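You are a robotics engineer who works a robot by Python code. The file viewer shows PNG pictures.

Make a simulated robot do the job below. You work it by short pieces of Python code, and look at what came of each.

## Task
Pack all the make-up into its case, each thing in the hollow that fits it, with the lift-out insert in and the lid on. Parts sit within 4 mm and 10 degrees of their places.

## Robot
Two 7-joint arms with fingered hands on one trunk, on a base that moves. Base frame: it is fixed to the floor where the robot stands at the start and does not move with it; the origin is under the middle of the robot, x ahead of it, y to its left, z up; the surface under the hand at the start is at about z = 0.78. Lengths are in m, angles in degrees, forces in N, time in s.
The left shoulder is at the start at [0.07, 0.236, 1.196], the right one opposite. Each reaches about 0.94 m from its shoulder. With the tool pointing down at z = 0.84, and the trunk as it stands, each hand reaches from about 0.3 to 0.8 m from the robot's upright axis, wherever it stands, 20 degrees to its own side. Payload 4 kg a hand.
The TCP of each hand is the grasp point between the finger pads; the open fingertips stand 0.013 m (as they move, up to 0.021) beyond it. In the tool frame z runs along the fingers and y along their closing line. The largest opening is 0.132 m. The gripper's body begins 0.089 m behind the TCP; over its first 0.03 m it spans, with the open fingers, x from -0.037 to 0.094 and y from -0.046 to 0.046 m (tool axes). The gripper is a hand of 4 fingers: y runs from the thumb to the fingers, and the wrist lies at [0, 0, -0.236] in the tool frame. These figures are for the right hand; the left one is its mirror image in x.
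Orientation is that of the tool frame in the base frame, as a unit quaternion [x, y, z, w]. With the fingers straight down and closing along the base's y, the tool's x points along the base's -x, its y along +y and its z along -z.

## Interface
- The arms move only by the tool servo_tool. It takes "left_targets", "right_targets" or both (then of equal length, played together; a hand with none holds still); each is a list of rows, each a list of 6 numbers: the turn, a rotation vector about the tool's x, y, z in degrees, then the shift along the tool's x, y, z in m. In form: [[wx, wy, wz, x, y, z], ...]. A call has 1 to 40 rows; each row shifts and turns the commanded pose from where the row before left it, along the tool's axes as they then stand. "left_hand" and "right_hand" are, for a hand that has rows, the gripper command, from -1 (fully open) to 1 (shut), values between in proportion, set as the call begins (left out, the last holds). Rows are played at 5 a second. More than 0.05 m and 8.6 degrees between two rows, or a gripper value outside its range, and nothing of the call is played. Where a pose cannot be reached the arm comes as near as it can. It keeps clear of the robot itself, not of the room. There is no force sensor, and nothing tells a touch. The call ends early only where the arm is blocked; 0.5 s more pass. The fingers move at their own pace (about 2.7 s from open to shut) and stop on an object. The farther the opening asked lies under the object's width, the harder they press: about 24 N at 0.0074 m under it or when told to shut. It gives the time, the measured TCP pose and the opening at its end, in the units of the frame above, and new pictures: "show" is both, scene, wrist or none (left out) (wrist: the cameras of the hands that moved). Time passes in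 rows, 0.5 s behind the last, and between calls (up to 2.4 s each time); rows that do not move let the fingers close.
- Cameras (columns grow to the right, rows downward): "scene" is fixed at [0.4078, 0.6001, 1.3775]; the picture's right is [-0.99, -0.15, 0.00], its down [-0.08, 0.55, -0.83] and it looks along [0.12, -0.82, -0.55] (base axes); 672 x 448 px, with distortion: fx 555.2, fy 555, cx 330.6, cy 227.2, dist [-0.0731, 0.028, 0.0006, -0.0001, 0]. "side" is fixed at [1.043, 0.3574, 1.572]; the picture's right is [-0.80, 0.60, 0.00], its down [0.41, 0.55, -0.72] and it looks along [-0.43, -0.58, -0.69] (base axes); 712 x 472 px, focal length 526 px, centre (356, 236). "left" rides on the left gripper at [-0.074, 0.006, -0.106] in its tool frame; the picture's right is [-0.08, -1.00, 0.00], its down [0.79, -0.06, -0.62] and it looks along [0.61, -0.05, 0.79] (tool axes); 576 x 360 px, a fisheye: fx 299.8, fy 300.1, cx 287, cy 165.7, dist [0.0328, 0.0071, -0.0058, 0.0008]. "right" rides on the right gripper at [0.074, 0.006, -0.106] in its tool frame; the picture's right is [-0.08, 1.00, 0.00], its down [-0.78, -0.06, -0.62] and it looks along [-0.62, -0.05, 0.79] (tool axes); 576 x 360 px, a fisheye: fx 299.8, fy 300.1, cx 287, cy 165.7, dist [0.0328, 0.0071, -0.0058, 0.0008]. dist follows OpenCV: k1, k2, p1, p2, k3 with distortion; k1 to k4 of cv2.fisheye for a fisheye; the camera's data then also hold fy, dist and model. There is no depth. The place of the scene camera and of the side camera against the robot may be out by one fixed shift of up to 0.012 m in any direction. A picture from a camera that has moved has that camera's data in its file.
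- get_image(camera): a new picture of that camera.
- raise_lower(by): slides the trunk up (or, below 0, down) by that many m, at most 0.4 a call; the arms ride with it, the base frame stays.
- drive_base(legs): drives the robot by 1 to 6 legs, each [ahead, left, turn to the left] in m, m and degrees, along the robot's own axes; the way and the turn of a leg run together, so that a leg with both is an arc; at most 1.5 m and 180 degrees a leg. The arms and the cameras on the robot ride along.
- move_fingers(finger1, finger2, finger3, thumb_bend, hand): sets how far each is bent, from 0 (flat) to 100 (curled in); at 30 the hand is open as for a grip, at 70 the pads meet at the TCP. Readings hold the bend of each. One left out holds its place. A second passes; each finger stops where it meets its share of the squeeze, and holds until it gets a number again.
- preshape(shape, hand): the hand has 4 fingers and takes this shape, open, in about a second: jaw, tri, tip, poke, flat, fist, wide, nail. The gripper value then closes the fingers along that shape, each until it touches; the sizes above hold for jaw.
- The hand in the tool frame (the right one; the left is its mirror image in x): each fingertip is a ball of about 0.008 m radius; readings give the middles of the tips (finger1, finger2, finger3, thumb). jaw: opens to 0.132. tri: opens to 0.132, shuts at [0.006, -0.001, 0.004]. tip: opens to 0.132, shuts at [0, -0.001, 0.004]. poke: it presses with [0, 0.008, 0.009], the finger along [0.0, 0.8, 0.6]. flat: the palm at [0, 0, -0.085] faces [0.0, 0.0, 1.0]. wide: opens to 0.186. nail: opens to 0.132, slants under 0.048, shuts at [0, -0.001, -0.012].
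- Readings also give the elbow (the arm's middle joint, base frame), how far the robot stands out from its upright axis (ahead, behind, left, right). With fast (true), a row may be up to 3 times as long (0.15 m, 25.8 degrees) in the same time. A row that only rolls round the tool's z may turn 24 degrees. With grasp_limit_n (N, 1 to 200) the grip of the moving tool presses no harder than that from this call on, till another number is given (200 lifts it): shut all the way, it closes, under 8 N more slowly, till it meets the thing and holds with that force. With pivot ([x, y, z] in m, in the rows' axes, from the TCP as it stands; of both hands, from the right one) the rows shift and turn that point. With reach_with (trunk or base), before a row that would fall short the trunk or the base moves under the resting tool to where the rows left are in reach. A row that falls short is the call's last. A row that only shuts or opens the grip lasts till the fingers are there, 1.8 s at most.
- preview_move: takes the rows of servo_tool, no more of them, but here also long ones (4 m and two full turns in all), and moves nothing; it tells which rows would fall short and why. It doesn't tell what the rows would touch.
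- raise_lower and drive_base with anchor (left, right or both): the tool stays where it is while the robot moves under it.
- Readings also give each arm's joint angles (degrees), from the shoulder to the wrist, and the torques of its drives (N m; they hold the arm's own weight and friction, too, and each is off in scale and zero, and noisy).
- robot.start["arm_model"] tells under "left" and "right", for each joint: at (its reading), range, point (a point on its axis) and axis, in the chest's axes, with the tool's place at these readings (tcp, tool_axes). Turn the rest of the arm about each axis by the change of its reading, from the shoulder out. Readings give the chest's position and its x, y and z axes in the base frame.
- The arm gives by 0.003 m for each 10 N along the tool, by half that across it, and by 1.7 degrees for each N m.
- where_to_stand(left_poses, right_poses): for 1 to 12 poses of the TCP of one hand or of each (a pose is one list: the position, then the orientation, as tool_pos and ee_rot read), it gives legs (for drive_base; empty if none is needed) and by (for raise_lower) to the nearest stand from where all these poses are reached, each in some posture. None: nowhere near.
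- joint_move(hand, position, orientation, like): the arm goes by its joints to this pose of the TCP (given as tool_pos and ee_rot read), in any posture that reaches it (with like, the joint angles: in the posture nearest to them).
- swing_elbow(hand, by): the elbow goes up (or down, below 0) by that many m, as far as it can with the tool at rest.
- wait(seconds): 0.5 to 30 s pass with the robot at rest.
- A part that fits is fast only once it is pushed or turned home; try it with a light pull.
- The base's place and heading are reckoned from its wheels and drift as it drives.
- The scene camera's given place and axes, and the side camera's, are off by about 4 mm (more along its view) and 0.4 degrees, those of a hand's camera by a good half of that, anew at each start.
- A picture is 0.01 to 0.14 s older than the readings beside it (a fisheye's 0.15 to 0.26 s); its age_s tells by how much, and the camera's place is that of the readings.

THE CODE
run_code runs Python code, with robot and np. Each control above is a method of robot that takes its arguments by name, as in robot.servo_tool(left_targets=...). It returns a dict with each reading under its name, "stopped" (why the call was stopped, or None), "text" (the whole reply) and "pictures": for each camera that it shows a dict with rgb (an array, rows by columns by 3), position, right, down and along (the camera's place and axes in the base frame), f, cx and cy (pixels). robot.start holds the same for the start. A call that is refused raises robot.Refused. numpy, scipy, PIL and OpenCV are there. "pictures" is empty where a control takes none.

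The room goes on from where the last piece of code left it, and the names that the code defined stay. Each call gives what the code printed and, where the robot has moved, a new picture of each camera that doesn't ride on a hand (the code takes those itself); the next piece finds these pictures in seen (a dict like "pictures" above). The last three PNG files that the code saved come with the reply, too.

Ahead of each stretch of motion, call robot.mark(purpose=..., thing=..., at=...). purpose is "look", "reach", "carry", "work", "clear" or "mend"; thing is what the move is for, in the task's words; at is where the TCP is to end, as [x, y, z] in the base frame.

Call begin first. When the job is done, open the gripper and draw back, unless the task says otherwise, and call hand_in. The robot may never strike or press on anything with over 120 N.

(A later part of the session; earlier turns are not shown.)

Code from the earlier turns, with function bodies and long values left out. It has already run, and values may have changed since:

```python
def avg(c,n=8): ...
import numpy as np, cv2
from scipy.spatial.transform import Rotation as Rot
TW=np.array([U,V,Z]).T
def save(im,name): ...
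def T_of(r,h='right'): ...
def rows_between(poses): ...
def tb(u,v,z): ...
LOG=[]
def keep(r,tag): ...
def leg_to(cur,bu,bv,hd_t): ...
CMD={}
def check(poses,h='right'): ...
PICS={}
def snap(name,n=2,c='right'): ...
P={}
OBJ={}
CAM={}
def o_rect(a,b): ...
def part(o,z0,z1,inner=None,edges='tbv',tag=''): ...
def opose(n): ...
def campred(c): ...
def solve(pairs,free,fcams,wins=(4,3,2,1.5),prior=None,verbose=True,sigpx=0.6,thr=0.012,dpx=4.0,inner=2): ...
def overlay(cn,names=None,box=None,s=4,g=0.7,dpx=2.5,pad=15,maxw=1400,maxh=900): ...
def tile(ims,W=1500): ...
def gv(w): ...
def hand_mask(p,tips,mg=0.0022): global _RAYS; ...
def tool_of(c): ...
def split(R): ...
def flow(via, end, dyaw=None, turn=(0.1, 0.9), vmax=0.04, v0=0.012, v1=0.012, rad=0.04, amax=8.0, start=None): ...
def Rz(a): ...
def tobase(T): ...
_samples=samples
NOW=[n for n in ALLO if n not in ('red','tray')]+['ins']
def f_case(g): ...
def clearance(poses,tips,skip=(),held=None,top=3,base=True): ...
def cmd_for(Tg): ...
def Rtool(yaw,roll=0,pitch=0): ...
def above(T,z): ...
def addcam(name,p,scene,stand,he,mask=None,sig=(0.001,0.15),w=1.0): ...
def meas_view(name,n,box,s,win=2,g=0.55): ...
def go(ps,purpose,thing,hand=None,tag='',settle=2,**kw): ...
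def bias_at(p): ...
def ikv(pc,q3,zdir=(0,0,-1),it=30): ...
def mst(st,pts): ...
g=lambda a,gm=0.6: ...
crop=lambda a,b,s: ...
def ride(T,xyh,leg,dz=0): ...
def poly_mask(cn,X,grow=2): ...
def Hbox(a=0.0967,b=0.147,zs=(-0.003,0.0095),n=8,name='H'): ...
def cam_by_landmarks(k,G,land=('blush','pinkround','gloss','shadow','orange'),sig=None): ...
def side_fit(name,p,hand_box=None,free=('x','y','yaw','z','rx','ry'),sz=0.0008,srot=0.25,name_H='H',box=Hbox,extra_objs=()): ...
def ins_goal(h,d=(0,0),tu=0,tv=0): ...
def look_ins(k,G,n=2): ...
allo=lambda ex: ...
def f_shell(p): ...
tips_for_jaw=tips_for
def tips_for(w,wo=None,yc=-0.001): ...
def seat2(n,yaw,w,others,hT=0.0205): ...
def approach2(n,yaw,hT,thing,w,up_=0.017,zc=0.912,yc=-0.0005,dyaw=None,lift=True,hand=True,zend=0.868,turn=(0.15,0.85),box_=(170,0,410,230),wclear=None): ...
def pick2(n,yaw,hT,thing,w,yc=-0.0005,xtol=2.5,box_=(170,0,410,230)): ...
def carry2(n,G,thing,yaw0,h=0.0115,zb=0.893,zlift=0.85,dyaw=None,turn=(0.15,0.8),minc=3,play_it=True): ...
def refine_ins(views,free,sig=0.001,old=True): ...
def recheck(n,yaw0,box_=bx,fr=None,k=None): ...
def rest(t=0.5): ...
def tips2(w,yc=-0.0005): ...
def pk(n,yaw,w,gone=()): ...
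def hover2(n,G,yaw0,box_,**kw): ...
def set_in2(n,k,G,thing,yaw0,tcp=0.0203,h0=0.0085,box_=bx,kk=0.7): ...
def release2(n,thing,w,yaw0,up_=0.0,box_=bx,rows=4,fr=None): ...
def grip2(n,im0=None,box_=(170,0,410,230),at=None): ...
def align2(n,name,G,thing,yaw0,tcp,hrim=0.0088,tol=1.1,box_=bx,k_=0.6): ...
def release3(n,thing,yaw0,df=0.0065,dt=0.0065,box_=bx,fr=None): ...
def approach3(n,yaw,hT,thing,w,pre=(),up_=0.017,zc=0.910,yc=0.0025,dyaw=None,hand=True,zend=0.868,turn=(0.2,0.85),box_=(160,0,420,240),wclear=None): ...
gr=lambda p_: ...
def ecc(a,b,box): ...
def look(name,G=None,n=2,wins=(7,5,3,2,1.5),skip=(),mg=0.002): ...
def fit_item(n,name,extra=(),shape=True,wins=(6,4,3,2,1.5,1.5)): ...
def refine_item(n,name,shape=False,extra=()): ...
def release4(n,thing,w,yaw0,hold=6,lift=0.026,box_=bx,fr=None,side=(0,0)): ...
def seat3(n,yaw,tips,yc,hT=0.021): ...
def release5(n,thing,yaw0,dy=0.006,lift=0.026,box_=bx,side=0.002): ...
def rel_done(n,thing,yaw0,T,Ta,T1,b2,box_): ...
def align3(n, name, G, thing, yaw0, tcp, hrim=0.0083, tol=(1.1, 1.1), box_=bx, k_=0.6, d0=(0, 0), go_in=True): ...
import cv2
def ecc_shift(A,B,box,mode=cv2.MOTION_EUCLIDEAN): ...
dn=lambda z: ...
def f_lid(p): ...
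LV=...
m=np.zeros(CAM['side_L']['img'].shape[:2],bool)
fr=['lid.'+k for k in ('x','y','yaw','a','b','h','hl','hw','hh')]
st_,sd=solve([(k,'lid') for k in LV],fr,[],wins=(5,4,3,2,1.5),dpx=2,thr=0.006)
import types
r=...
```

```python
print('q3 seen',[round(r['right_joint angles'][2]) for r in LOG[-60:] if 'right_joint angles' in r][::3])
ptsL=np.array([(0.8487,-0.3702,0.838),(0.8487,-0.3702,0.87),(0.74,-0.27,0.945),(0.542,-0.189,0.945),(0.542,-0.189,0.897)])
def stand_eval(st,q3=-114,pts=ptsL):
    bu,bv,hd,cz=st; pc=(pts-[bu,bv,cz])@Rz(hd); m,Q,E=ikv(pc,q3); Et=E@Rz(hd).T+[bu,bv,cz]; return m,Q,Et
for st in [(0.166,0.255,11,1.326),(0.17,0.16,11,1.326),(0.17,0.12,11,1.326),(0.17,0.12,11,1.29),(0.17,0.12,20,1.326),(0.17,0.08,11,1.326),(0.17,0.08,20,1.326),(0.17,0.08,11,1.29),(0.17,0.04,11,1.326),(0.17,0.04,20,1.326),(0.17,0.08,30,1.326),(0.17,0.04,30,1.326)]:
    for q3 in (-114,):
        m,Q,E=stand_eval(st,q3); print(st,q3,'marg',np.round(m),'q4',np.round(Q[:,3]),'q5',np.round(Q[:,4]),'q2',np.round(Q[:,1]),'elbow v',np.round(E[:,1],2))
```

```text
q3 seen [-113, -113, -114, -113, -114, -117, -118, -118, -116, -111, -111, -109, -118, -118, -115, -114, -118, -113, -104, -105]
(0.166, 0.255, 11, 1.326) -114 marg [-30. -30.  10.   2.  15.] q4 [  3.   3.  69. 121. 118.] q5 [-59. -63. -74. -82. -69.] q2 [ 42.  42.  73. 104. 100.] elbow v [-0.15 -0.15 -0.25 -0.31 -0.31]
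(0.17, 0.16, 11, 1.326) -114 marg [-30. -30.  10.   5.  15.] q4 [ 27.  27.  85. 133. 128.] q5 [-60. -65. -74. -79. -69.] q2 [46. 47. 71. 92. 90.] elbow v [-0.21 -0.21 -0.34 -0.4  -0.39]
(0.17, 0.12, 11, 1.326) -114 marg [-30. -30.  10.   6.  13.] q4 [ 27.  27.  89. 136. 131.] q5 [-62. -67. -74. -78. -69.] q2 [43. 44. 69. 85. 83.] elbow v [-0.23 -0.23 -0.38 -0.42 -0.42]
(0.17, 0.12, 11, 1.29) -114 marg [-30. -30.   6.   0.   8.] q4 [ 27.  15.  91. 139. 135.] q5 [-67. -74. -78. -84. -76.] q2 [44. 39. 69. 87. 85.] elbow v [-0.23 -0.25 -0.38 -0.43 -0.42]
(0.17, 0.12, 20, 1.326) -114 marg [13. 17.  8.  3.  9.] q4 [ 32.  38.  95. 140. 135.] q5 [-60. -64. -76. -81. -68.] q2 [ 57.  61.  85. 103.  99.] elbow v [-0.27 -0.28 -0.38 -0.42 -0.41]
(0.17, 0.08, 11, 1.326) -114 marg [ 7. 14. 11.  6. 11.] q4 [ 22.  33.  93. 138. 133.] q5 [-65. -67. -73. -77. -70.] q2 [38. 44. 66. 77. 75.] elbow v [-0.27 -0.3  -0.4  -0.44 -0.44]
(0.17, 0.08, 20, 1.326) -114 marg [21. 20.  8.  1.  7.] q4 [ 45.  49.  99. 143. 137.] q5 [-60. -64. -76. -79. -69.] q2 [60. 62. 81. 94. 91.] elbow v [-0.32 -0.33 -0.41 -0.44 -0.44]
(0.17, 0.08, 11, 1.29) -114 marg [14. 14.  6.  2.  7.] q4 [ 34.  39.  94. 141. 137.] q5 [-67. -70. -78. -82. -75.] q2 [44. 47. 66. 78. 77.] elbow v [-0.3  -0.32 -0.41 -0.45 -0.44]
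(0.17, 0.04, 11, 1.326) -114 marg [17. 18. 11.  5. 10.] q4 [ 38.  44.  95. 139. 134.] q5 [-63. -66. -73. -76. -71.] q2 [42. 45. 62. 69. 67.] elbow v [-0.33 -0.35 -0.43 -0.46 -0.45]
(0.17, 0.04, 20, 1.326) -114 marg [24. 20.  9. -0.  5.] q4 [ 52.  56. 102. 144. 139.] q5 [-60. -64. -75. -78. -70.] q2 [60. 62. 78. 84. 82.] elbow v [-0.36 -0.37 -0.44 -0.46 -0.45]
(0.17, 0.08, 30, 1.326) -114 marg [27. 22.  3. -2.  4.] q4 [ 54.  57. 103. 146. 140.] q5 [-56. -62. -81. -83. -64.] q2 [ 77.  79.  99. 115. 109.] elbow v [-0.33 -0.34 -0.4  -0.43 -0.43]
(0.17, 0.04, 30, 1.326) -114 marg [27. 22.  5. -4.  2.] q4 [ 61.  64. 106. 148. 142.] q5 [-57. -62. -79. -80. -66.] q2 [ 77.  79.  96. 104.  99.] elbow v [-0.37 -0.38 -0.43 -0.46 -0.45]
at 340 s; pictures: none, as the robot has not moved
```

```python
import itertools
sts=np.array(list(itertools.product((0.15,0.175),(0.08,0.10,0.12,0.14,0.16),(11,15,19,23,27),(1.29,1.326,1.36,1.40))))
PC=np.concatenate([(ptsL-[s[0],s[1],s[3]])@Rz(s[2]) for s in sts])
res={}
for q3 in (-104,-114,-124):
    m,Q,E=ikv(PC,q3,it=45); m=m.reshape(len(sts),5); E=E.reshape(len(sts),5,3)
    ev=np.array([(E[i]@Rz(s[2]).T)[:,1]+s[1] for i,s in enumerate(sts)]); res[q3]=(m,ev)
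mm=np.max([res[q][0] for q in res],0); ev=np.min([res[q][1] for q in res],0)
for i in np.argsort(-mm.min(1))[:25]:
    print(sts[i],'best',np.round(mm[i]),'at -114',np.round(res[-114][0][i]),'elbow v',np.round(ev[i].min(),3))
print()
for i,s in enumerate(sts):
    if s[0]==0.175 and s[1] in (0.10,0.12) and s[2] in (15,19): print(s,np.round(mm[i]),np.round(res[-114][0][i]),np.round(ev[i],3))
```

```text
[ 0.15  0.08 27.    1.4 ] best [12. 17. 21. 10. 17.] at -114 [ 7. 15. 21. 10. 17.] elbow v -0.423
[ 0.175  0.12  27.     1.4  ] best [14. 18. 22. 10. 16.] at -114 [11. 16. 21. 10. 16.] elbow v -0.401
[ 0.175  0.08  19.     1.4  ] best [14. 19. 23. 10. 16.] at -114 [10. 17. 20. 10. 16.] elbow v -0.434
[ 0.175  0.12  23.     1.4  ] best [ 9. 15. 21. 11. 17.] at -114 [-30.  13.  21.  11.  17.] elbow v -0.408
[ 0.175  0.1   23.     1.4  ] best [14. 19. 22.  9. 16.] at -114 [11. 17. 20.  9. 16.] elbow v -0.421
[ 0.175  0.16  27.     1.36 ] best [10. 14. 14.  9. 14.] at -114 [ 1. 11. 12.  9. 14.] elbow v -0.367
[ 0.175  0.14  27.     1.4  ] best [ 9. 15. 22. 12. 17.] at -114 [-30.  12.  21.  11.  17.] elbow v -0.385
[ 0.15  0.12 27.    1.36] best [ 9. 14. 13.  9. 14.] at -114 [-30.  10.  13.   9.  14.] elbow v -0.401
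[ 0.175  0.1   19.     1.4  ] best [ 9. 15. 23. 11. 17.] at -114 [-30.  13.  20.  11.  17.] elbow v -0.424
[ 0.15  0.1  23.    1.36] best [ 9. 15. 15.  8. 14.] at -114 [-30.  11.  14.   8.  14.] elbow v -0.422
[ 0.175  0.1   27.     1.4  ] best [18. 21. 21.  8. 15.] at -114 [16. 20. 21.  8. 14.] elbow v -0.416
[ 0.175  0.08  23.     1.4  ] best [18. 22. 22.  8. 15.] at -114 [16. 20. 20.  8. 15.] elbow v -0.431
[ 0.175  0.08  11.     1.36 ] best [ 8. 15. 19.  9. 15.] at -114 [-30.  11.  15.   9.  14.] elbow v -0.443
[ 0.175  0.14  23.     1.36 ] best [12. 16. 13.  8. 13.] at -114 [ 7. 14. 13.  8. 13.] elbow v -0.395
[ 0.175  0.1   15.     1.36 ] best [11. 16. 17.  8. 13.] at -114 [ 3. 14. 14.  8. 13.] elbow v -0.432
[ 0.15  0.08 19.    1.36] best [ 8. 14. 17.  9. 14.] at -114 [-30.  10.  14.   9.  14.] elbow v -0.435
[ 0.175  0.12  19.     1.36 ] best [12. 17. 15.  7. 13.] at -114 [ 7. 14. 14.  7. 13.] elbow v -0.418
[ 0.15  0.08 23.    1.36] best [14. 18. 15.  7. 13.] at -114 [11. 16. 14.  7. 13.] elbow v -0.434
[ 0.175  0.08  27.     1.4  ] best [20. 23. 21.  7. 13.] at -114 [19. 23. 21.  7. 13.] elbow v -0.428
[ 0.15  0.1  27.    1.36] best [14. 18. 13.  7. 13.] at -114 [11. 16. 13.  7. 12.] elbow v -0.417
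[ 0.175  0.14  27.     1.36 ] best [16. 19. 14.  7. 12.] at -114 [13. 17. 12.  7. 12.] elbow v -0.387
[ 0.175  0.08  15.     1.36 ] best [16. 20. 18.  7. 13.] at -114 [13. 18. 14.  7. 12.] elbow v -0.443
[ 0.15   0.14  27.     1.326] best [ 8. 12.  6.  7. 12.] at -114 [-30.   6.   5.  -3.  12.] elbow v -0.385
[ 0.15   0.12  23.     1.326] best [ 9. 14.  8.  6. 11.] at -114 [-30.  10.   7.   2.  11.] elbow v -0.41
[ 0.175  0.1   11.     1.326] best [10. 15. 14.  6. 11.] at -114 [-30.  12.  10.   6.  11.] elbow v -0.437

[ 0.175  0.1   15.     1.29 ] [20. 19.  7. -1.  5.] [18. 15.  4. -1.  5.] [-0.306 -0.317 -0.4   -0.438 -0.435]
[ 0.175  0.1   15.     1.326] [17. 20. 12.  4.  9.] [14. 18.  9.  4.  9.] [-0.291 -0.305 -0.397 -0.436 -0.431]
[ 0.175  0.1   15.     1.36 ] [11. 16. 17.  8. 13.] [ 3. 14. 14.  8. 13.] [-0.268 -0.29  -0.393 -0.432 -0.426]
[ 0.175  0.1   15.     1.4  ] [-30.   9.  23.  12.  19.] [-30. -30.  20.  12.  18.] [-0.215 -0.259 -0.386 -0.427 -0.418]
[ 0.175  0.1   19.     1.29 ] [23. 19.  4. -2.  4.] [19. 15.  2. -4.  3.] [-0.316 -0.326 -0.4   -0.435 -0.433]
[ 0.175  0.1   19.     1.326] [20. 23. 10.  2.  8.] [19. 20.  8.  2.  7.] [-0.301 -0.314 -0.397 -0.434 -0.428]
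[ 0.175  0.1   19.     1.36 ] [17. 20. 16.  6. 12.] [14. 18. 14.  6. 12.] [-0.284 -0.3   -0.393 -0.43  -0.422]
[ 0.175  0.1   19.     1.4  ] [ 9. 15. 23. 11. 17.] [-30.  13.  20.  11.  17.] [-0.25  -0.279 -0.386 -0.424 -0.413]
[ 0.175  0.12  15.     1.29 ] [17. 19.  6. -2.  7.] [14. 14.  4. -3.  7.] [-0.281 -0.292 -0.385 -0.425 -0.423]
[ 0.175  0.12  15.     1.326] [12. 16. 12.  5. 10.] [ 7. 13.  9.  5. 10.] [-0.262 -0.279 -0.382 -0.424 -0.419]
[ 0.175  0.12  15.     1.36 ] [-30.  12.  17.   9.  14.] [-30.   5.  14.   9.  14.] [-0.25  -0.26  -0.378 -0.42  -0.414]
[ 0.175  0.12  15.     1.4  ] [-30. -30.  23.  13.  19.] [-30. -30.  20.  13.  19.] [-0.202 -0.233 -0.371 -0.415 -0.406]
[ 0.175  0.12  19.     1.29 ] [20. 19.  3. -3.  5.] [18. 15.  2. -6.  5.] [-0.291 -0.301 -0.384 -0.421 -0.419]
[ 0.175  0.12  19.     1.326] [17. 20.  9.  4.  9.] [14. 18.  8.  3.  9.] [-0.277 -0.29  -0.382 -0.42  -0.416]
[ 0.175  0.12  19.     1.36 ] [12. 17. 15.  7. 13.] [ 7. 14. 14.  7. 13.] [-0.256 -0.276 -0.378 -0.418 -0.41 ]
[ 0.175  0.12  19.     1.4  ] [-30.  11.  22.  12.  18.] [-30. -30.  20.  12.  18.] [-0.204 -0.249 -0.371 -0.412 -0.401]
at 340 s; pictures: none, as the robot has not moved
```

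```python
stC=(0.172,0.125,26,1.385)
for q3 in (-104,-114):
    m,Q,E=stand_eval(stC,q3); print(np.round(m),np.round(Q[:,3]),np.round(E,3).tolist())
xyh=LOG[-1]['robot x, y, heading']; leg=leg_to(xyh,*stC[:3]); dzC=stC[3]-LOG[-1]['chest position'][2]; print(leg,dzC)
def as_now(T):
    # a pose at stand C, as the same arm pose at the present stand
    x,y,h=xyh; c=np.array([x,y,0.]); c2=tb(stC[0],stC[1],0); Rr=Rz(-(stC[2]-22.8-h))
    return Rr@T[0], c+Rr@(T[1]-c2)-[0,0,dzC]
for yp in (90,-90):
    wp=[((0.8487,-0.3702,0.89),0),((0.8487,-0.3702,0.838),0),((0.8487,-0.3702,0.87),0),((0.76,-0.29,0.945),0),((0.65,-0.22,0.945),yp*0.6),((0.542,-0.189,0.945),yp),((0.542,-0.189,0.885),yp)]
    ps=[as_now(tobase((Rtool(y),np.array(p)))) for p,y in wp]
    r=robot.preview_move(right_targets=rows_between([CMD['right']]+ps)); print(yp,r['text'][:600])
Tn=ride(CMD['right'],xyh,[0,0,0]); 
c=np.array([xyh[0],xyh[1],0]); c2=tb(stC[0],stC[1],0); Rr=Rz(leg[2])
for nm in ('right_tool_pos','right_elbow','left_tool_pos','left_elbow'): print(nm,np.round((c2+Rr@(np.array(LOG[-1][nm])-c)+[0,0,dzC])@TW,3))
```

```text
[-30.  13.  18.   9.  14.] [ 15.  32.  94. 135. 130.] [[0.62, -0.195, 1.243], [0.607, -0.256, 1.3], [0.501, -0.363, 1.376], [0.419, -0.394, 1.411], [0.456, -0.383, 1.401]]
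[10. 15. 18.  9. 15.] [ 26.  36.  94. 135. 129.] [[0.613, -0.236, 1.276], [0.606, -0.261, 1.309], [0.5, -0.363, 1.373], [0.404, -0.398, 1.39], [0.446, -0.387, 1.392]]
[-0.036436382071691566, -0.12552158263170654, 14.7] 0.05879999999999996
90 every row is in reach
right fingertips at the last pose, as now bent (base frame): [[0.257, -0.259, 0.839], [0.334, -0.289, 0.821], [0.286, -0.224, 0.837], [0.363, -0.311, 0.822]]
-90 every row is in reach
right fingertips at the last pose, as now bent (base frame): [[0.448, -0.347, 0.84], [0.371, -0.317, 0.821], [0.419, -0.383, 0.837], [0.342, -0.295, 0.822]]
right_tool_pos [ 0.706 -0.19   0.962]
right_elbow [ 0.503 -0.365  1.375]
left_tool_pos [0.431 0.617 1.072]
left_elbow [0.174 0.699 1.482]
at 340 s; pictures: scene, side
```

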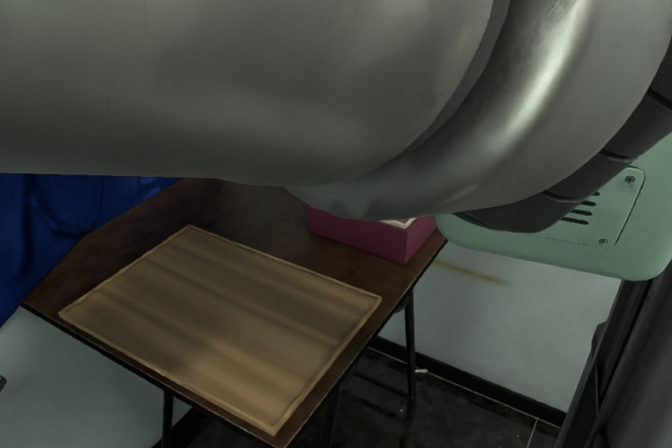

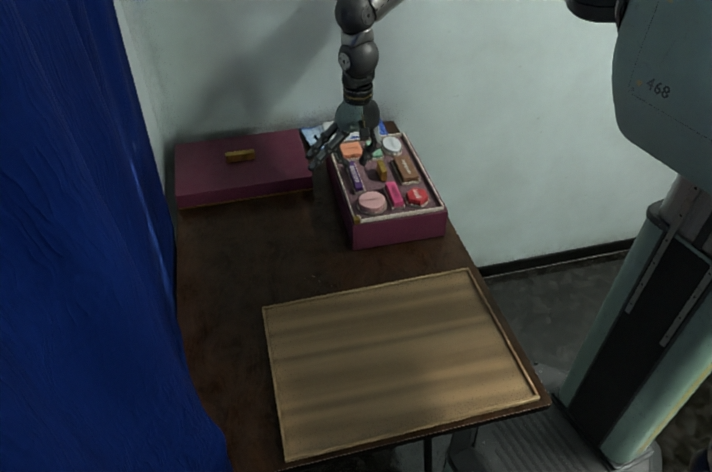

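```python
stC=(0.172,0.116,26,1.379)
leg=leg_to(xyh,*stC[:3]); dzC=stC[3]-LOG[-1]['chest position'][2]
c=np.array([xyh[0],xyh[1],0]); c2=tb(stC[0],stC[1],0); pend=c2+Rz(leg[2])@(CMD['right'][1]-c)+[0,0,dzC]
robot.mark(purpose='reach',thing='lid',at=[float(x) for x in pend])
r=keep(robot.raise_lower(by=float(dzC)),'trunk C'); print(r['stopped'],r['time'],r['chest position'],np.round(np.array(r['right_tool_pos'])@TW,4))
if r['stopped'] is None:
    r=keep(robot.drive_base(legs=[leg]),'drive C'); print(r['stopped'],r['time'],r['robot x, y, heading'],r['chest position'],np.round(np.array(r['right_tool_pos'])@TW,4),np.round(np.array(r['right_elbow'])@TW,3),r['stands out'])
print(len(LOG),LOG[-1]['tag'],LOG[-2]['tag'])
```

```text
None 341.2 [0.2533, 0.1685, 1.3778] [ 0.603 -0.185  0.954]
None 343.2 [0.1994, 0.0429, 3.1] [0.2051, 0.0379, 1.3775] [ 0.708 -0.199  0.955] [ 0.501 -0.374  1.365] [0.55, 0.288, 0.596, 0.65]
157 drive C trunk C
at 343 s; pictures: scene, side
```

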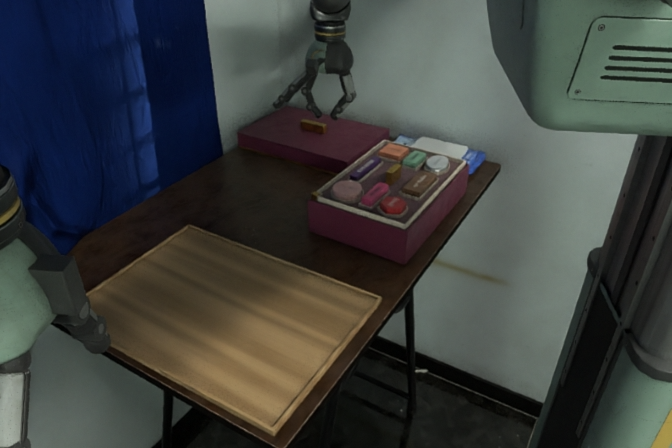

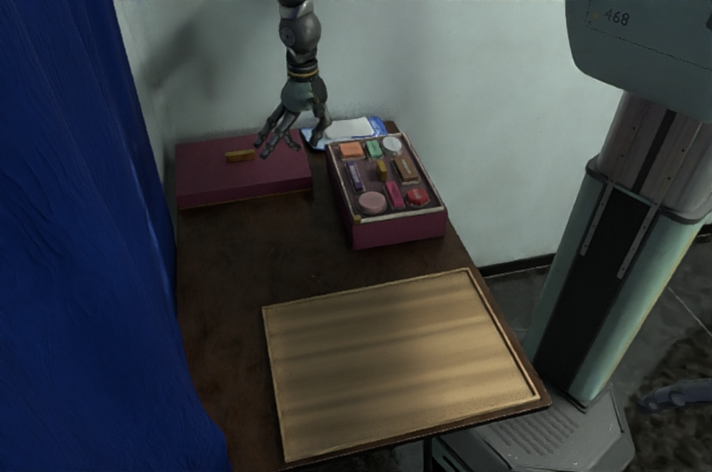

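```python
robot.mark(purpose='reach',thing='lid',at=[float(x) for x in tb(0.8487,-0.3702,0.838)])
r=keep(robot.preshape(shape='jaw',hand='right'),'jaw'); print(r['stopped'],r['time'],r['robot x, y, heading'],r['chest position'],np.round(np.array(r['right_tool_pos'])@TW,4),r['right_fingertips'])
CMD['right']=T_of(LOG[-1],'right'); CMD['left']=T_of(LOG[-1],'left')
tips_for_tip=tips_for; tips_for=tips_for_jaw
STAND='C'
for i in range(3): P['st_C.%d'%i]=0.0
if 'lid' not in NOW: NOW.append('lid')
p=snap('C0',3); p['cmd']=None
addcam('C0',p,list(NOW),'C','r',mask=hand_mask(p,p['read']['right_fingertips'],0.002)); c=CAM['C0']; c['R'],c['C']=campred(c)
save(overlay('C0',['ins','shell','lid'],(0,0,576,360),2.5,g=0.65),'a.png')
S=avg('side',4); Sc=avg('scene',4)
print(np.round(split(CMD['right'][0])[0],1))
```

```text
None 344.1 [0.1994, 0.0431, 3.1] [0.205, 0.0402, 1.3786] [ 0.705 -0.198  0.956] [[0.023, 0.075, 0.0039], [-0.0003, 0.0678, 0.0077], [-0.023, 0.0753, 0.0051], [-0.0007, -0.0702, 0.0061]]
C0 cam in read tool [  73.7    7.2 -106.5] in cmd tool [  73.7    7.2 -106.5] rot [ 0.03  0.04 -0.11]
-75.9
at 344 s; pictures: scene, side, a.png
```

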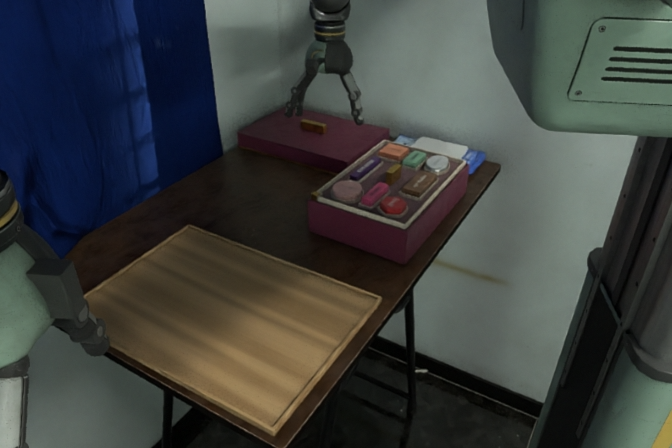

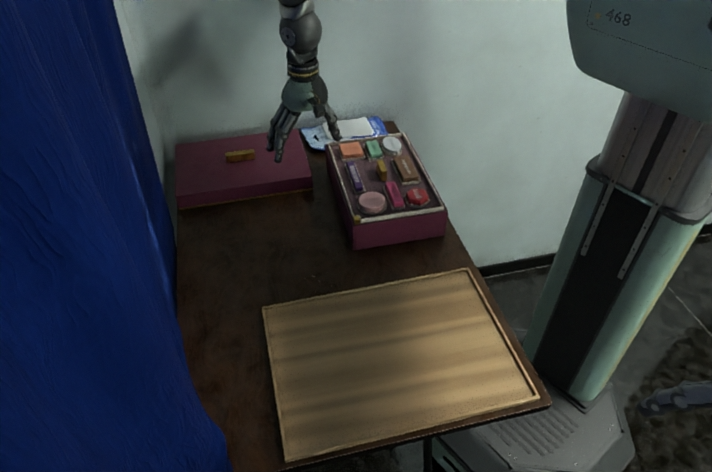

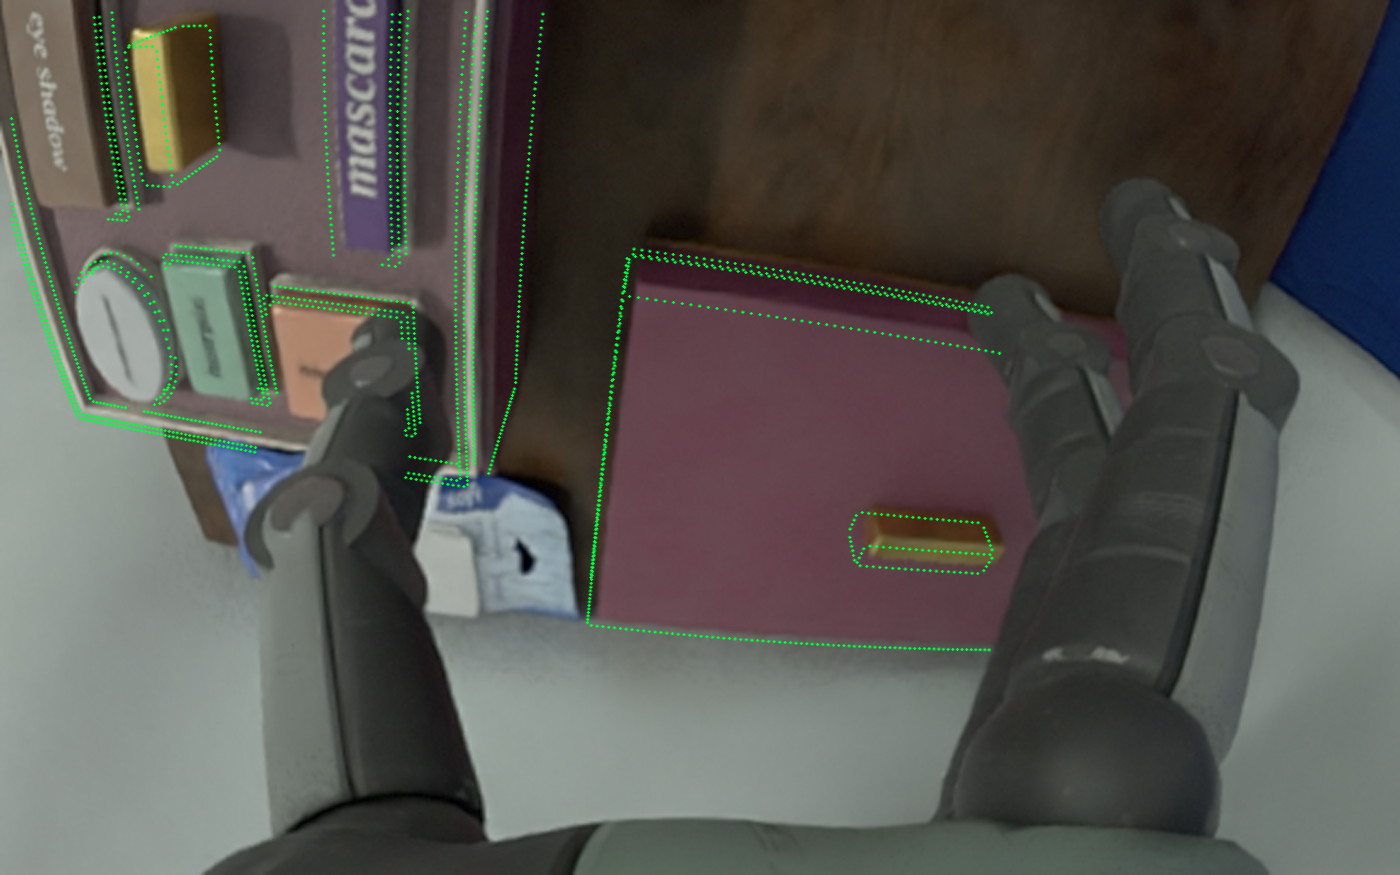

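```python
c=CAM['C0']; m=hand_mask(p,p['read']['right_fingertips'],0.003); m[100:330,120:190]|=False
mm_=np.zeros_like(m); cv2.fillPoly(mm_.view(np.uint8),[np.array([(145,122),(182,125),(178,240),(205,360),(95,360),(95,205),(128,170)]),np.array([(395,110),(435,105),(460,70),(500,70),(545,160),(520,360),(380,360),(410,210)])],1); c['mask']=m|mm_
objs=['ins','shell','lid','oval_p','mint_p','mascara_p','orange_p','shadow_p']
P['st_C.0'],P['st_C.1']=-0.003,-0.006; c['R'],c['C']=campred(c)
st_,sd=solve([('C0',o) for o in objs],['st_C.0','st_C.1','st_C.2'],['C0'],wins=(7,5,3,2,1.5),dpx=2,thr=0.008)
print([round(P['st_C.%d'%i],4) for i in range(3)],{k:round(float(v),4) for k,v in sd.items() if k.startswith('st_')},st_)
Rp,Cp=campred(c); print('dC',np.round((c['C']-Cp)*1000,1),np.round(np.degrees(Rot.from_matrix(c['R']@Rp.T).as_rotvec()),2))
Rt_,pt_=tool_of(c); print('tool true',np.round(pt_,4),'cmd',np.round(CMD['right'][1]@TW,4),'diff',np.round((pt_-CMD['right'][1]@TW)*1000,1),np.round(np.degrees(Rot.from_matrix(Rt_@(TW.T@CMD['right'][0]).T).as_rotvec()),2))
save(overlay('C0',['ins','shell','lid'],(0,0,460,290),3.5,g=0.65,maxw=1700,maxh=1100),'a.png')
```

```text
C0 dC mm [-0.  -0.1  0.3] dR [ 0.08  0.18 -0.02] n 2175 med 0.57
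[np.float64(-0.001), np.float64(-0.0057), np.float64(-0.4431)] {'st_C.0': 0.0011, 'st_C.1': 0.001, 'st_C.2': 0.1468} {('C0', 'ins'): (1272, 1426, 0.48557028909553257), ('C0', 'shell'): (37, 109, 0.7258321158915975), ('C0', 'lid'): (473, 560, 0.3057140340109489), ('C0', 'oval_p'): (62, 64, 0.5365427640816965), ('C0', 'mint_p'): (102, 103, 0.7934588211845184), ('C0', 'mascara_p'): (112, 112, 0.5256457739814305), ('C0', 'orange_p'): (37, 37, 0.5768962355473118), ('C0', 'shadow_p'): (80, 83, 0.6029698958406566)}
dC [-0.  -0.1  0.3] [ 0.08  0.18 -0.02]
tool true [ 0.703 -0.204  0.956] cmd [ 0.705 -0.198  0.956] diff [-2.3 -6.1 -0.1] [-0.1   0.33 -0.38]
at 344 s; pictures: a.png
```

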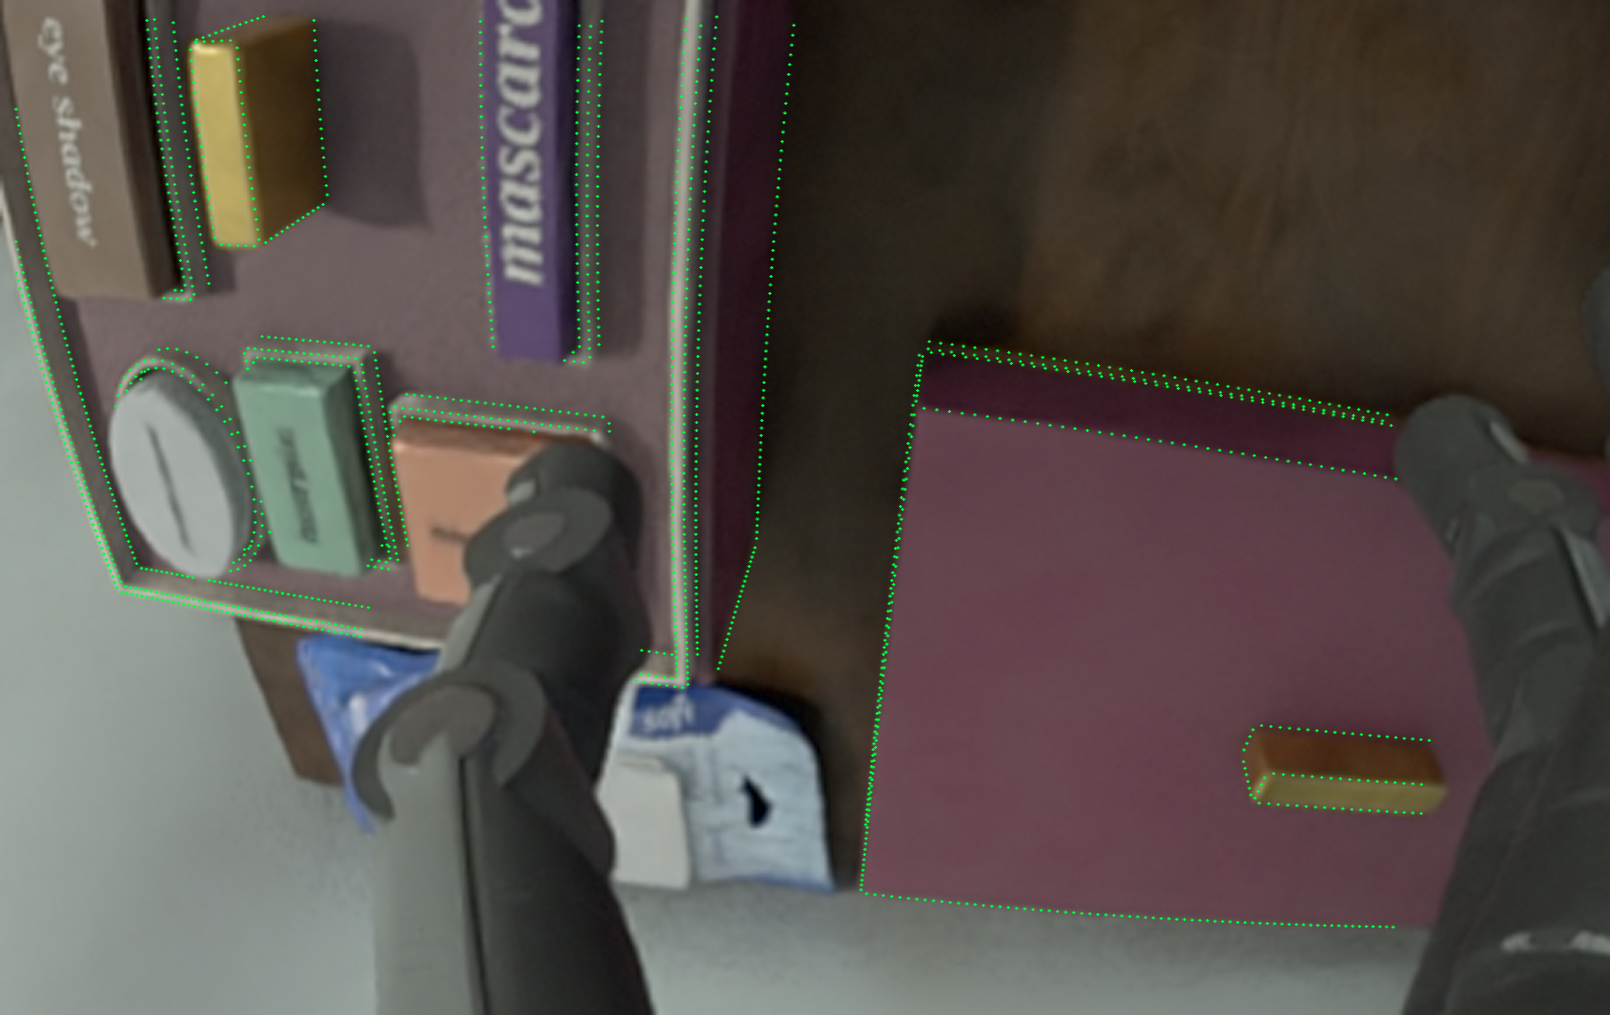

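```python
PICS['C0']['cmd']=CMD['right']
def f_shell2(p):
    a,b,w=p('a'),p('b'),p('w'); key=[q for q in f_case(p) if q['tag']=='key'][0]
    return [part(o_rect(a+2*w,b+2*w),-p('fz'),p('h')-0.0008,edges='tbv',tag='wall'),key]
OBJ['shell']['fn']=f_shell2
try: _samples.cache_clear()
except Exception as e: print(e)
def fixcam(name,pic,which,scene):
    addcam(name,pic,scene,which,which,sig=(0.006,0.4)); CAM[name]['R'],CAM[name]['C']=CAM[which]['R'].copy(),CAM[which]['C'].copy()
fixcam('side_C',S,'side',list(NOW)); fixcam('scene_C',Sc,'scene',list(NOW))
m=np.zeros((472,712),bool); m[0:168,262:345]=True; CAM['side_C']['mask']=m
m=np.zeros((448,672),bool); m[0:128,280:370]=True; m[118:128,303:335]=False; m[160:,:115]=True; CAM['scene_C']['mask']=m
save(overlay('scene_C',['ins','shell','lid','tray'],(225,90,505,280),6,g=0.7,maxw=1900,maxh=1200),'a.png')
save(overlay('side_C',['ins','shell','lid','tray'],(160,110,480,290),6,g=0.7,maxw=1950,maxh=1200),'b.png')
```

```text
'function' object has no attribute 'cache_clear'
at 344 s; pictures: a.png, b.png
```

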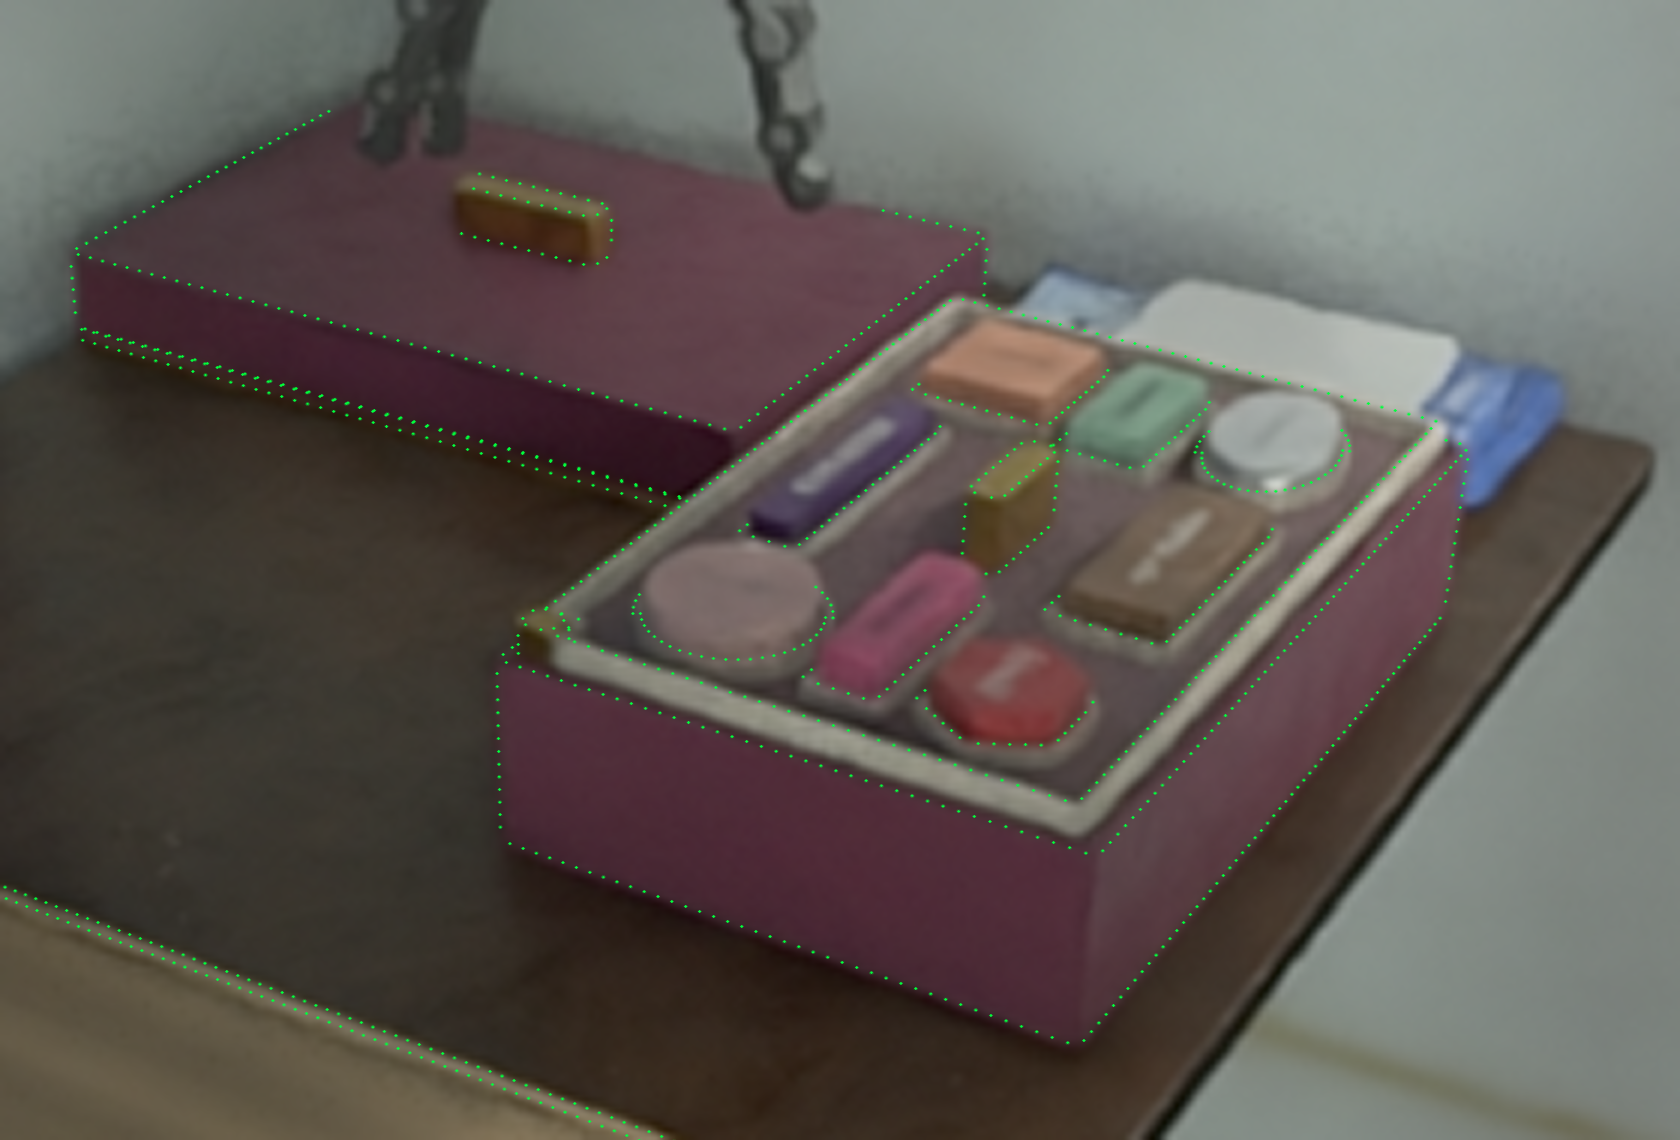

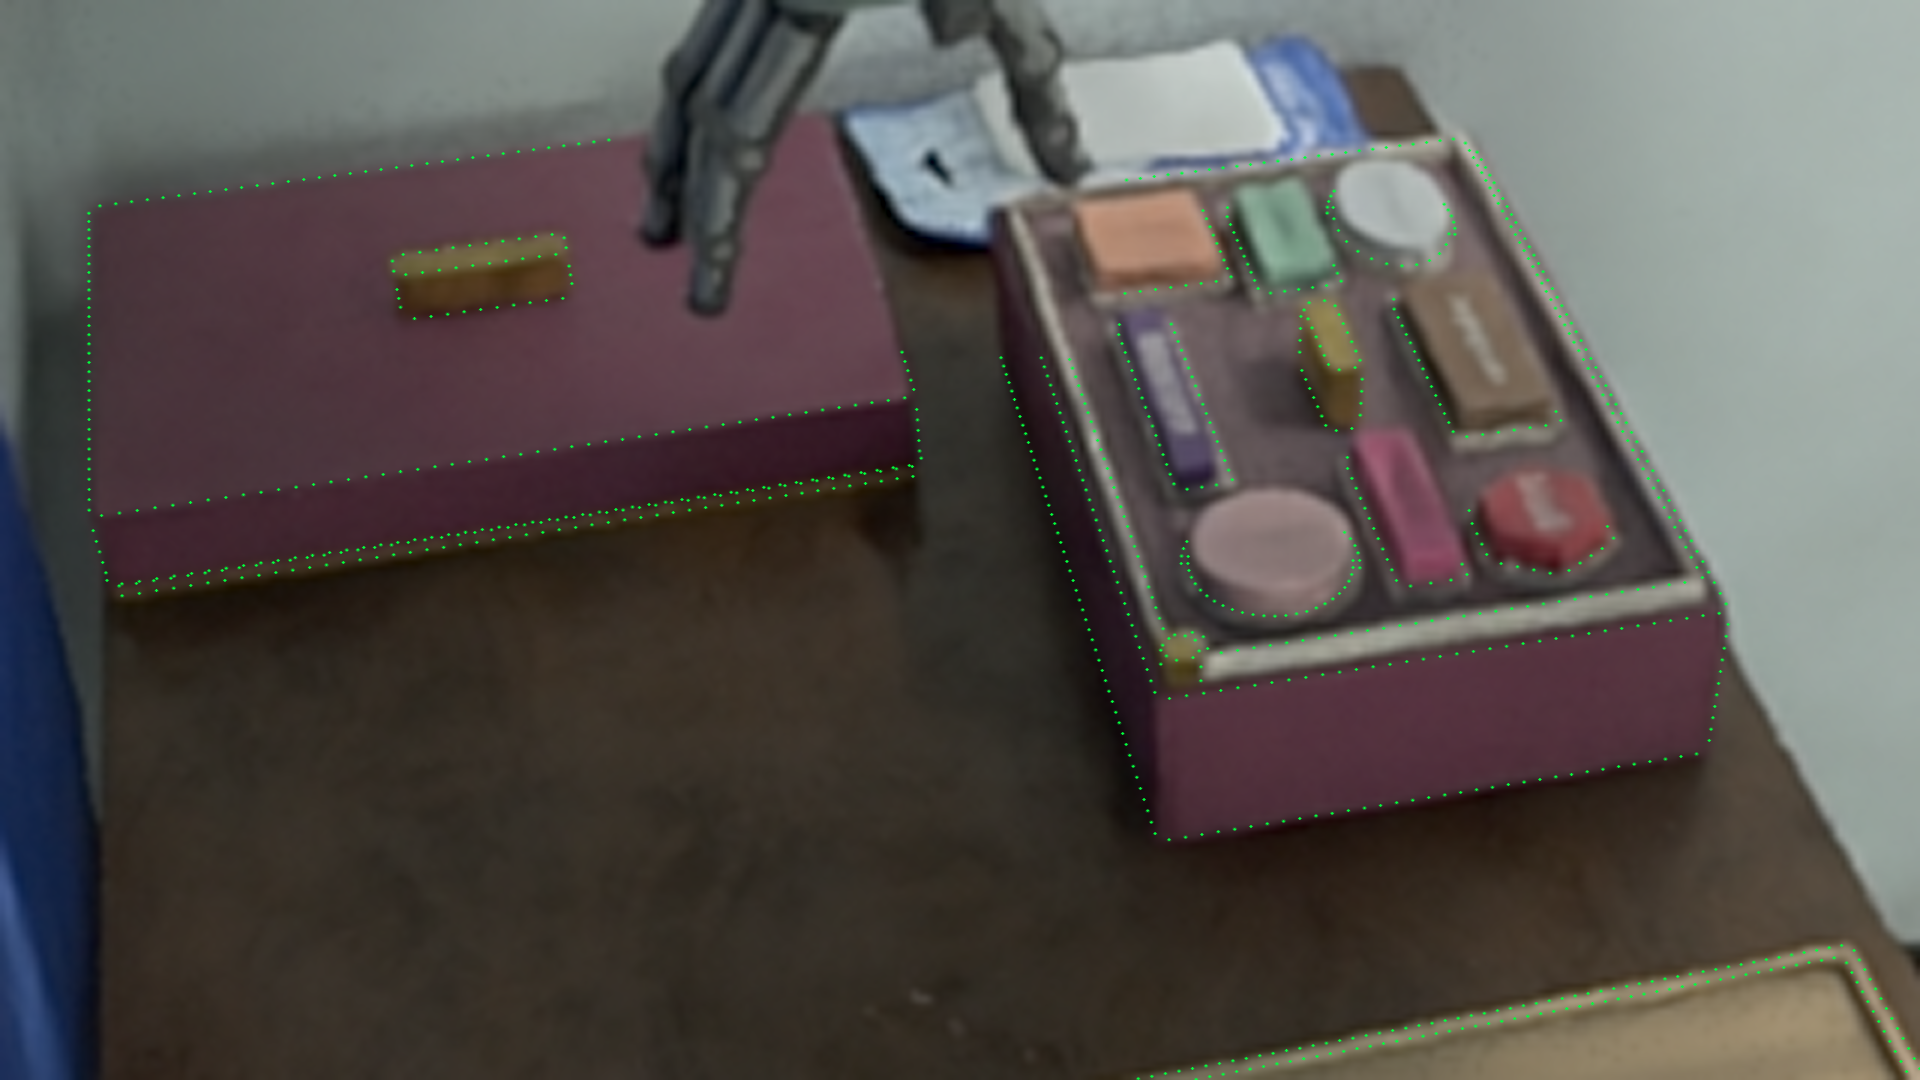

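```python
for r in LOG:
    if 'ins' in r.get('tag',''): print(r['tag'],np.round(np.array(r['right_fingertips'])*1000,1).tolist(),r['right_opening'],r['right_joint torques'],np.round(np.array(r['right_tool_pos'])@TW,4))
Rl_,tl_=opose('lid'); zl=tl_[2]+P['lid.h']
def lid_grasp(h,yc=-0.0005): 
    Rl_,tl_=opose('lid'); R=Rtool(P['lid.yaw']-90); return R,tl_+[0,0,P['lid.h']+h]-R[:,1]*yc
Tg=lid_grasp(0.018+0.027); print('bias',bias_at(Tg[1])); T=cmd_for(Tg)
ps=flow([above(T,0.925)],T,turn=(0.05,0.8),v1=0.008,start=CMD['right'])
print(len(ps),clearance(ps,tips_for(0.045),top=4),check(ps)[:100]); print(np.round([q[1]@TW for q in ps],3).tolist())
```

```text
pre ins [[23.0, 22.5, 5.2], [0.2, 23.8, 6.2], [-23.3, 23.6, 4.6], [0.6, -25.4, 4.0]] 0.0297 [24.31, -0.21, 5.98, -2.11, -0.13, -0.1, 0.03] [ 0.871 -0.09   0.829]
at ins [[23.0, 22.5, 5.2], [0.2, 23.8, 6.2], [-23.3, 23.6, 4.6], [0.6, -25.4, 4.0]] 0.0297 [23.75, 1.02, 5.31, -2.26, 0.0, -0.17, 0.07] [ 0.87  -0.087  0.804]
grip ins [[23.2, 11.4, 5.0], [0.2, 12.3, 4.5], [-23.4, 12.6, 6.1], [-0.2, -13.9, 3.7]] 0.0085 [25.39, 1.44, 5.61, -2.66, -0.03, -0.17, 0.05] [ 0.871 -0.088  0.804]
lift ins [[23.2, 11.4, 5.0], [0.2, 12.3, 4.5], [-23.4, 12.6, 6.1], [-0.2, -13.9, 3.7]] 0.0085 [24.4, -0.94, 6.8, -2.32, -0.16, -0.04, -0.01] [ 0.865 -0.089  0.861]
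hover ins [[23.2, 11.4, 5.0], [0.2, 12.3, 4.5], [-23.4, 12.6, 6.1], [-0.4, -13.6, 2.7]] 0.0086 [4.71, -4.17, 9.1, 2.09, -0.1, -0.01, -0.06] [ 0.543 -0.187  0.891]
ins corner [[23.2, 11.4, 5.0], [0.2, 12.3, 4.5], [-23.4, 12.6, 6.1], [-0.4, -13.6, 2.7]] 0.0085 [5.85, -2.78, 9.04, 2.28, -0.19, -0.15, 0.02] [ 0.544 -0.187  0.877]
ins seat [[23.2, 11.4, 5.0], [0.2, 12.3, 4.5], [-23.4, 12.6, 6.1], [-0.4, -13.6, 2.7]] 0.0088 [5.45, -3.93, 8.03, 1.92, -0.04, 0.13, 0.1] [ 0.544 -0.187  0.871]
release ins [[22.9, 23.6, 6.4], [0.6, 23.4, 5.7], [-23.2, 23.4, 5.2], [0.3, -24.6, 4.4]] 0.0293 [6.13, -2.94, 8.52, 1.84, -0.27, -0.08, 0.08] [ 0.543 -0.188  0.869]
off ins [[22.9, 23.6, 6.4], [0.6, 23.4, 5.7], [-23.2, 23.4, 5.2], [0.3, -24.6, 4.4]] 0.0293 [4.79, -3.93, 8.81, 1.7, -0.12, 0.03, 0.02] [ 0.542 -0.181  0.913]
bias [-0.002 -0.006 -0.   ]
15 [('lid:handle:f4', 16.2, 14), ('ins:edge:f4', 89.6, 0), ('mascara_p::f4', 98.7, 0), ('lid:body:f4', 105.6, 5)] every row is in reach
[[0.713, -0.207, 0.954], [0.727, -0.222, 0.951], [0.742, -0.239, 0.948], [0.754, -0.253, 0.945], [0.765, -0.266, 0.943], [0.776, -0.278, 0.941], [0.786, -0.29, 0.939], [0.797, -0.302, 0.936], [0.809, -0.315, 0.934], [0.821, -0.33, 0.931], [0.837, -0.347, 0.926], [0.849, -0.362, 0.909], [0.851, -0.364, 0.889], [0.851, -0.364, 0.874], [0.851, -0.364, 0.866]]
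at 344 s; pictures: scene, side
```

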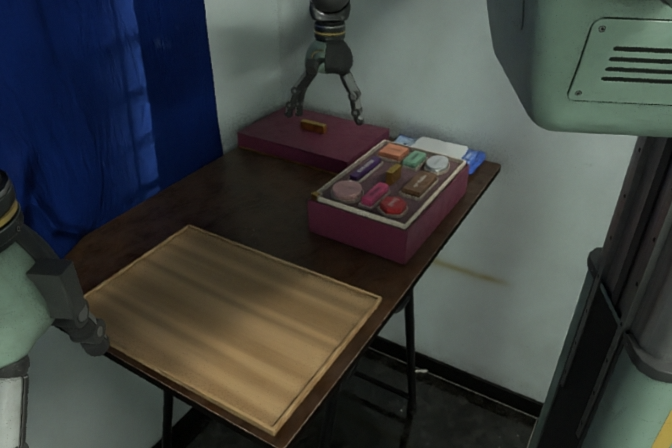

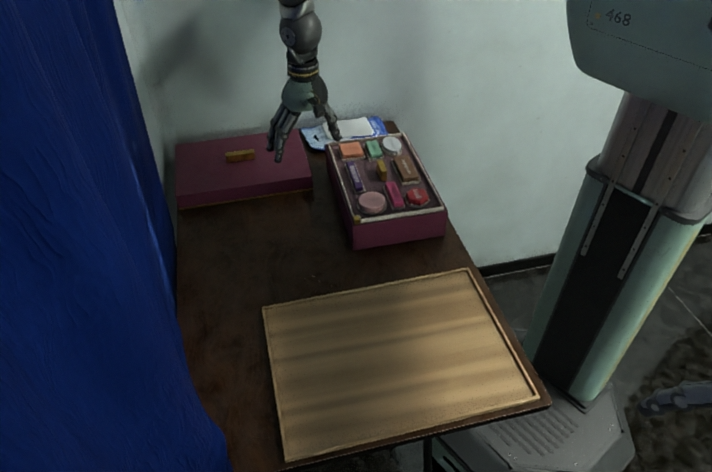

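```python
r=go(ps,'reach','lid',hand=gv(0.036),tag='pre lid',grasp_limit_n=200)
print(np.round(np.array(r['right_fingertips'])*1000,1).tolist(),np.round(np.array(r['right_elbow'])@TW,3),r['right_joint torques'])
p=snap('lid_pre',3); addcam('lid_pre',p,list(NOW),'C','r',mask=hand_mask(p,p['read']['right_fingertips'],0.002)); c=CAM['lid_pre']; c['R'],c['C']=campred(c)
im0=overlay('lid_pre',['lid'],(0,0,576,360),1.7,g=0.65)
st_,sd=solve([('lid_pre','lid')],[],['lid_pre'],wins=(7,5,3,2,1.5),dpx=2,thr=0.006); print(st_)
Rt_,pt_=tool_of(c); print('true-cmd',np.round((pt_-CMD['right'][1]@TW)*1000,1),np.round(np.degrees(Rot.from_matrix(Rt_@(TW.T@CMD['right'][0]).T).as_rotvec()),2))
save(overlay('lid_pre',['lid'],(0,0,576,360),3.2,g=0.65,maxw=1900,maxh=1200),'a.png')
```

```text
pre lid t=348.0 read-cmd mm [ 0.4 -0.6  1. ] deg [-0.34  0.07  0.01] open 0.0369 q [70.6, 67.3, -114.5, 41.9, -53.3, 24.7, 10.3] chest z 1.3806
{"right joints allow a turn about the tool's z of": [190.0, -200.0]}
[[22.9, 26.5, 5.1], [-0.8, 25.3, 4.9], [-23.1, 26.2, 4.9], [-0.5, -27.8, 2.9]] [ 0.608 -0.277  1.313] [14.22, 5.51, 5.32, -2.81, -0.15, -0.05, 0.07]
lid_pre cam in read tool [  73.1    6.1 -106. ] in cmd tool [  72.7    4.9 -107.1] rot [-0.32  0.2  -0.05]
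lid_pre dC mm [ 0.2  1.1 -0.6] dR [-0.24 -0.19  0.33] n 399 med 0.27
{('lid_pre', 'lid'): (399, 442, 0.2707763619165321)}
true-cmd [-3.5 -7.1 -0.4] [-0.08 -0.17 -0.1 ]
at 348 s; pictures: scene, side, a.png
```

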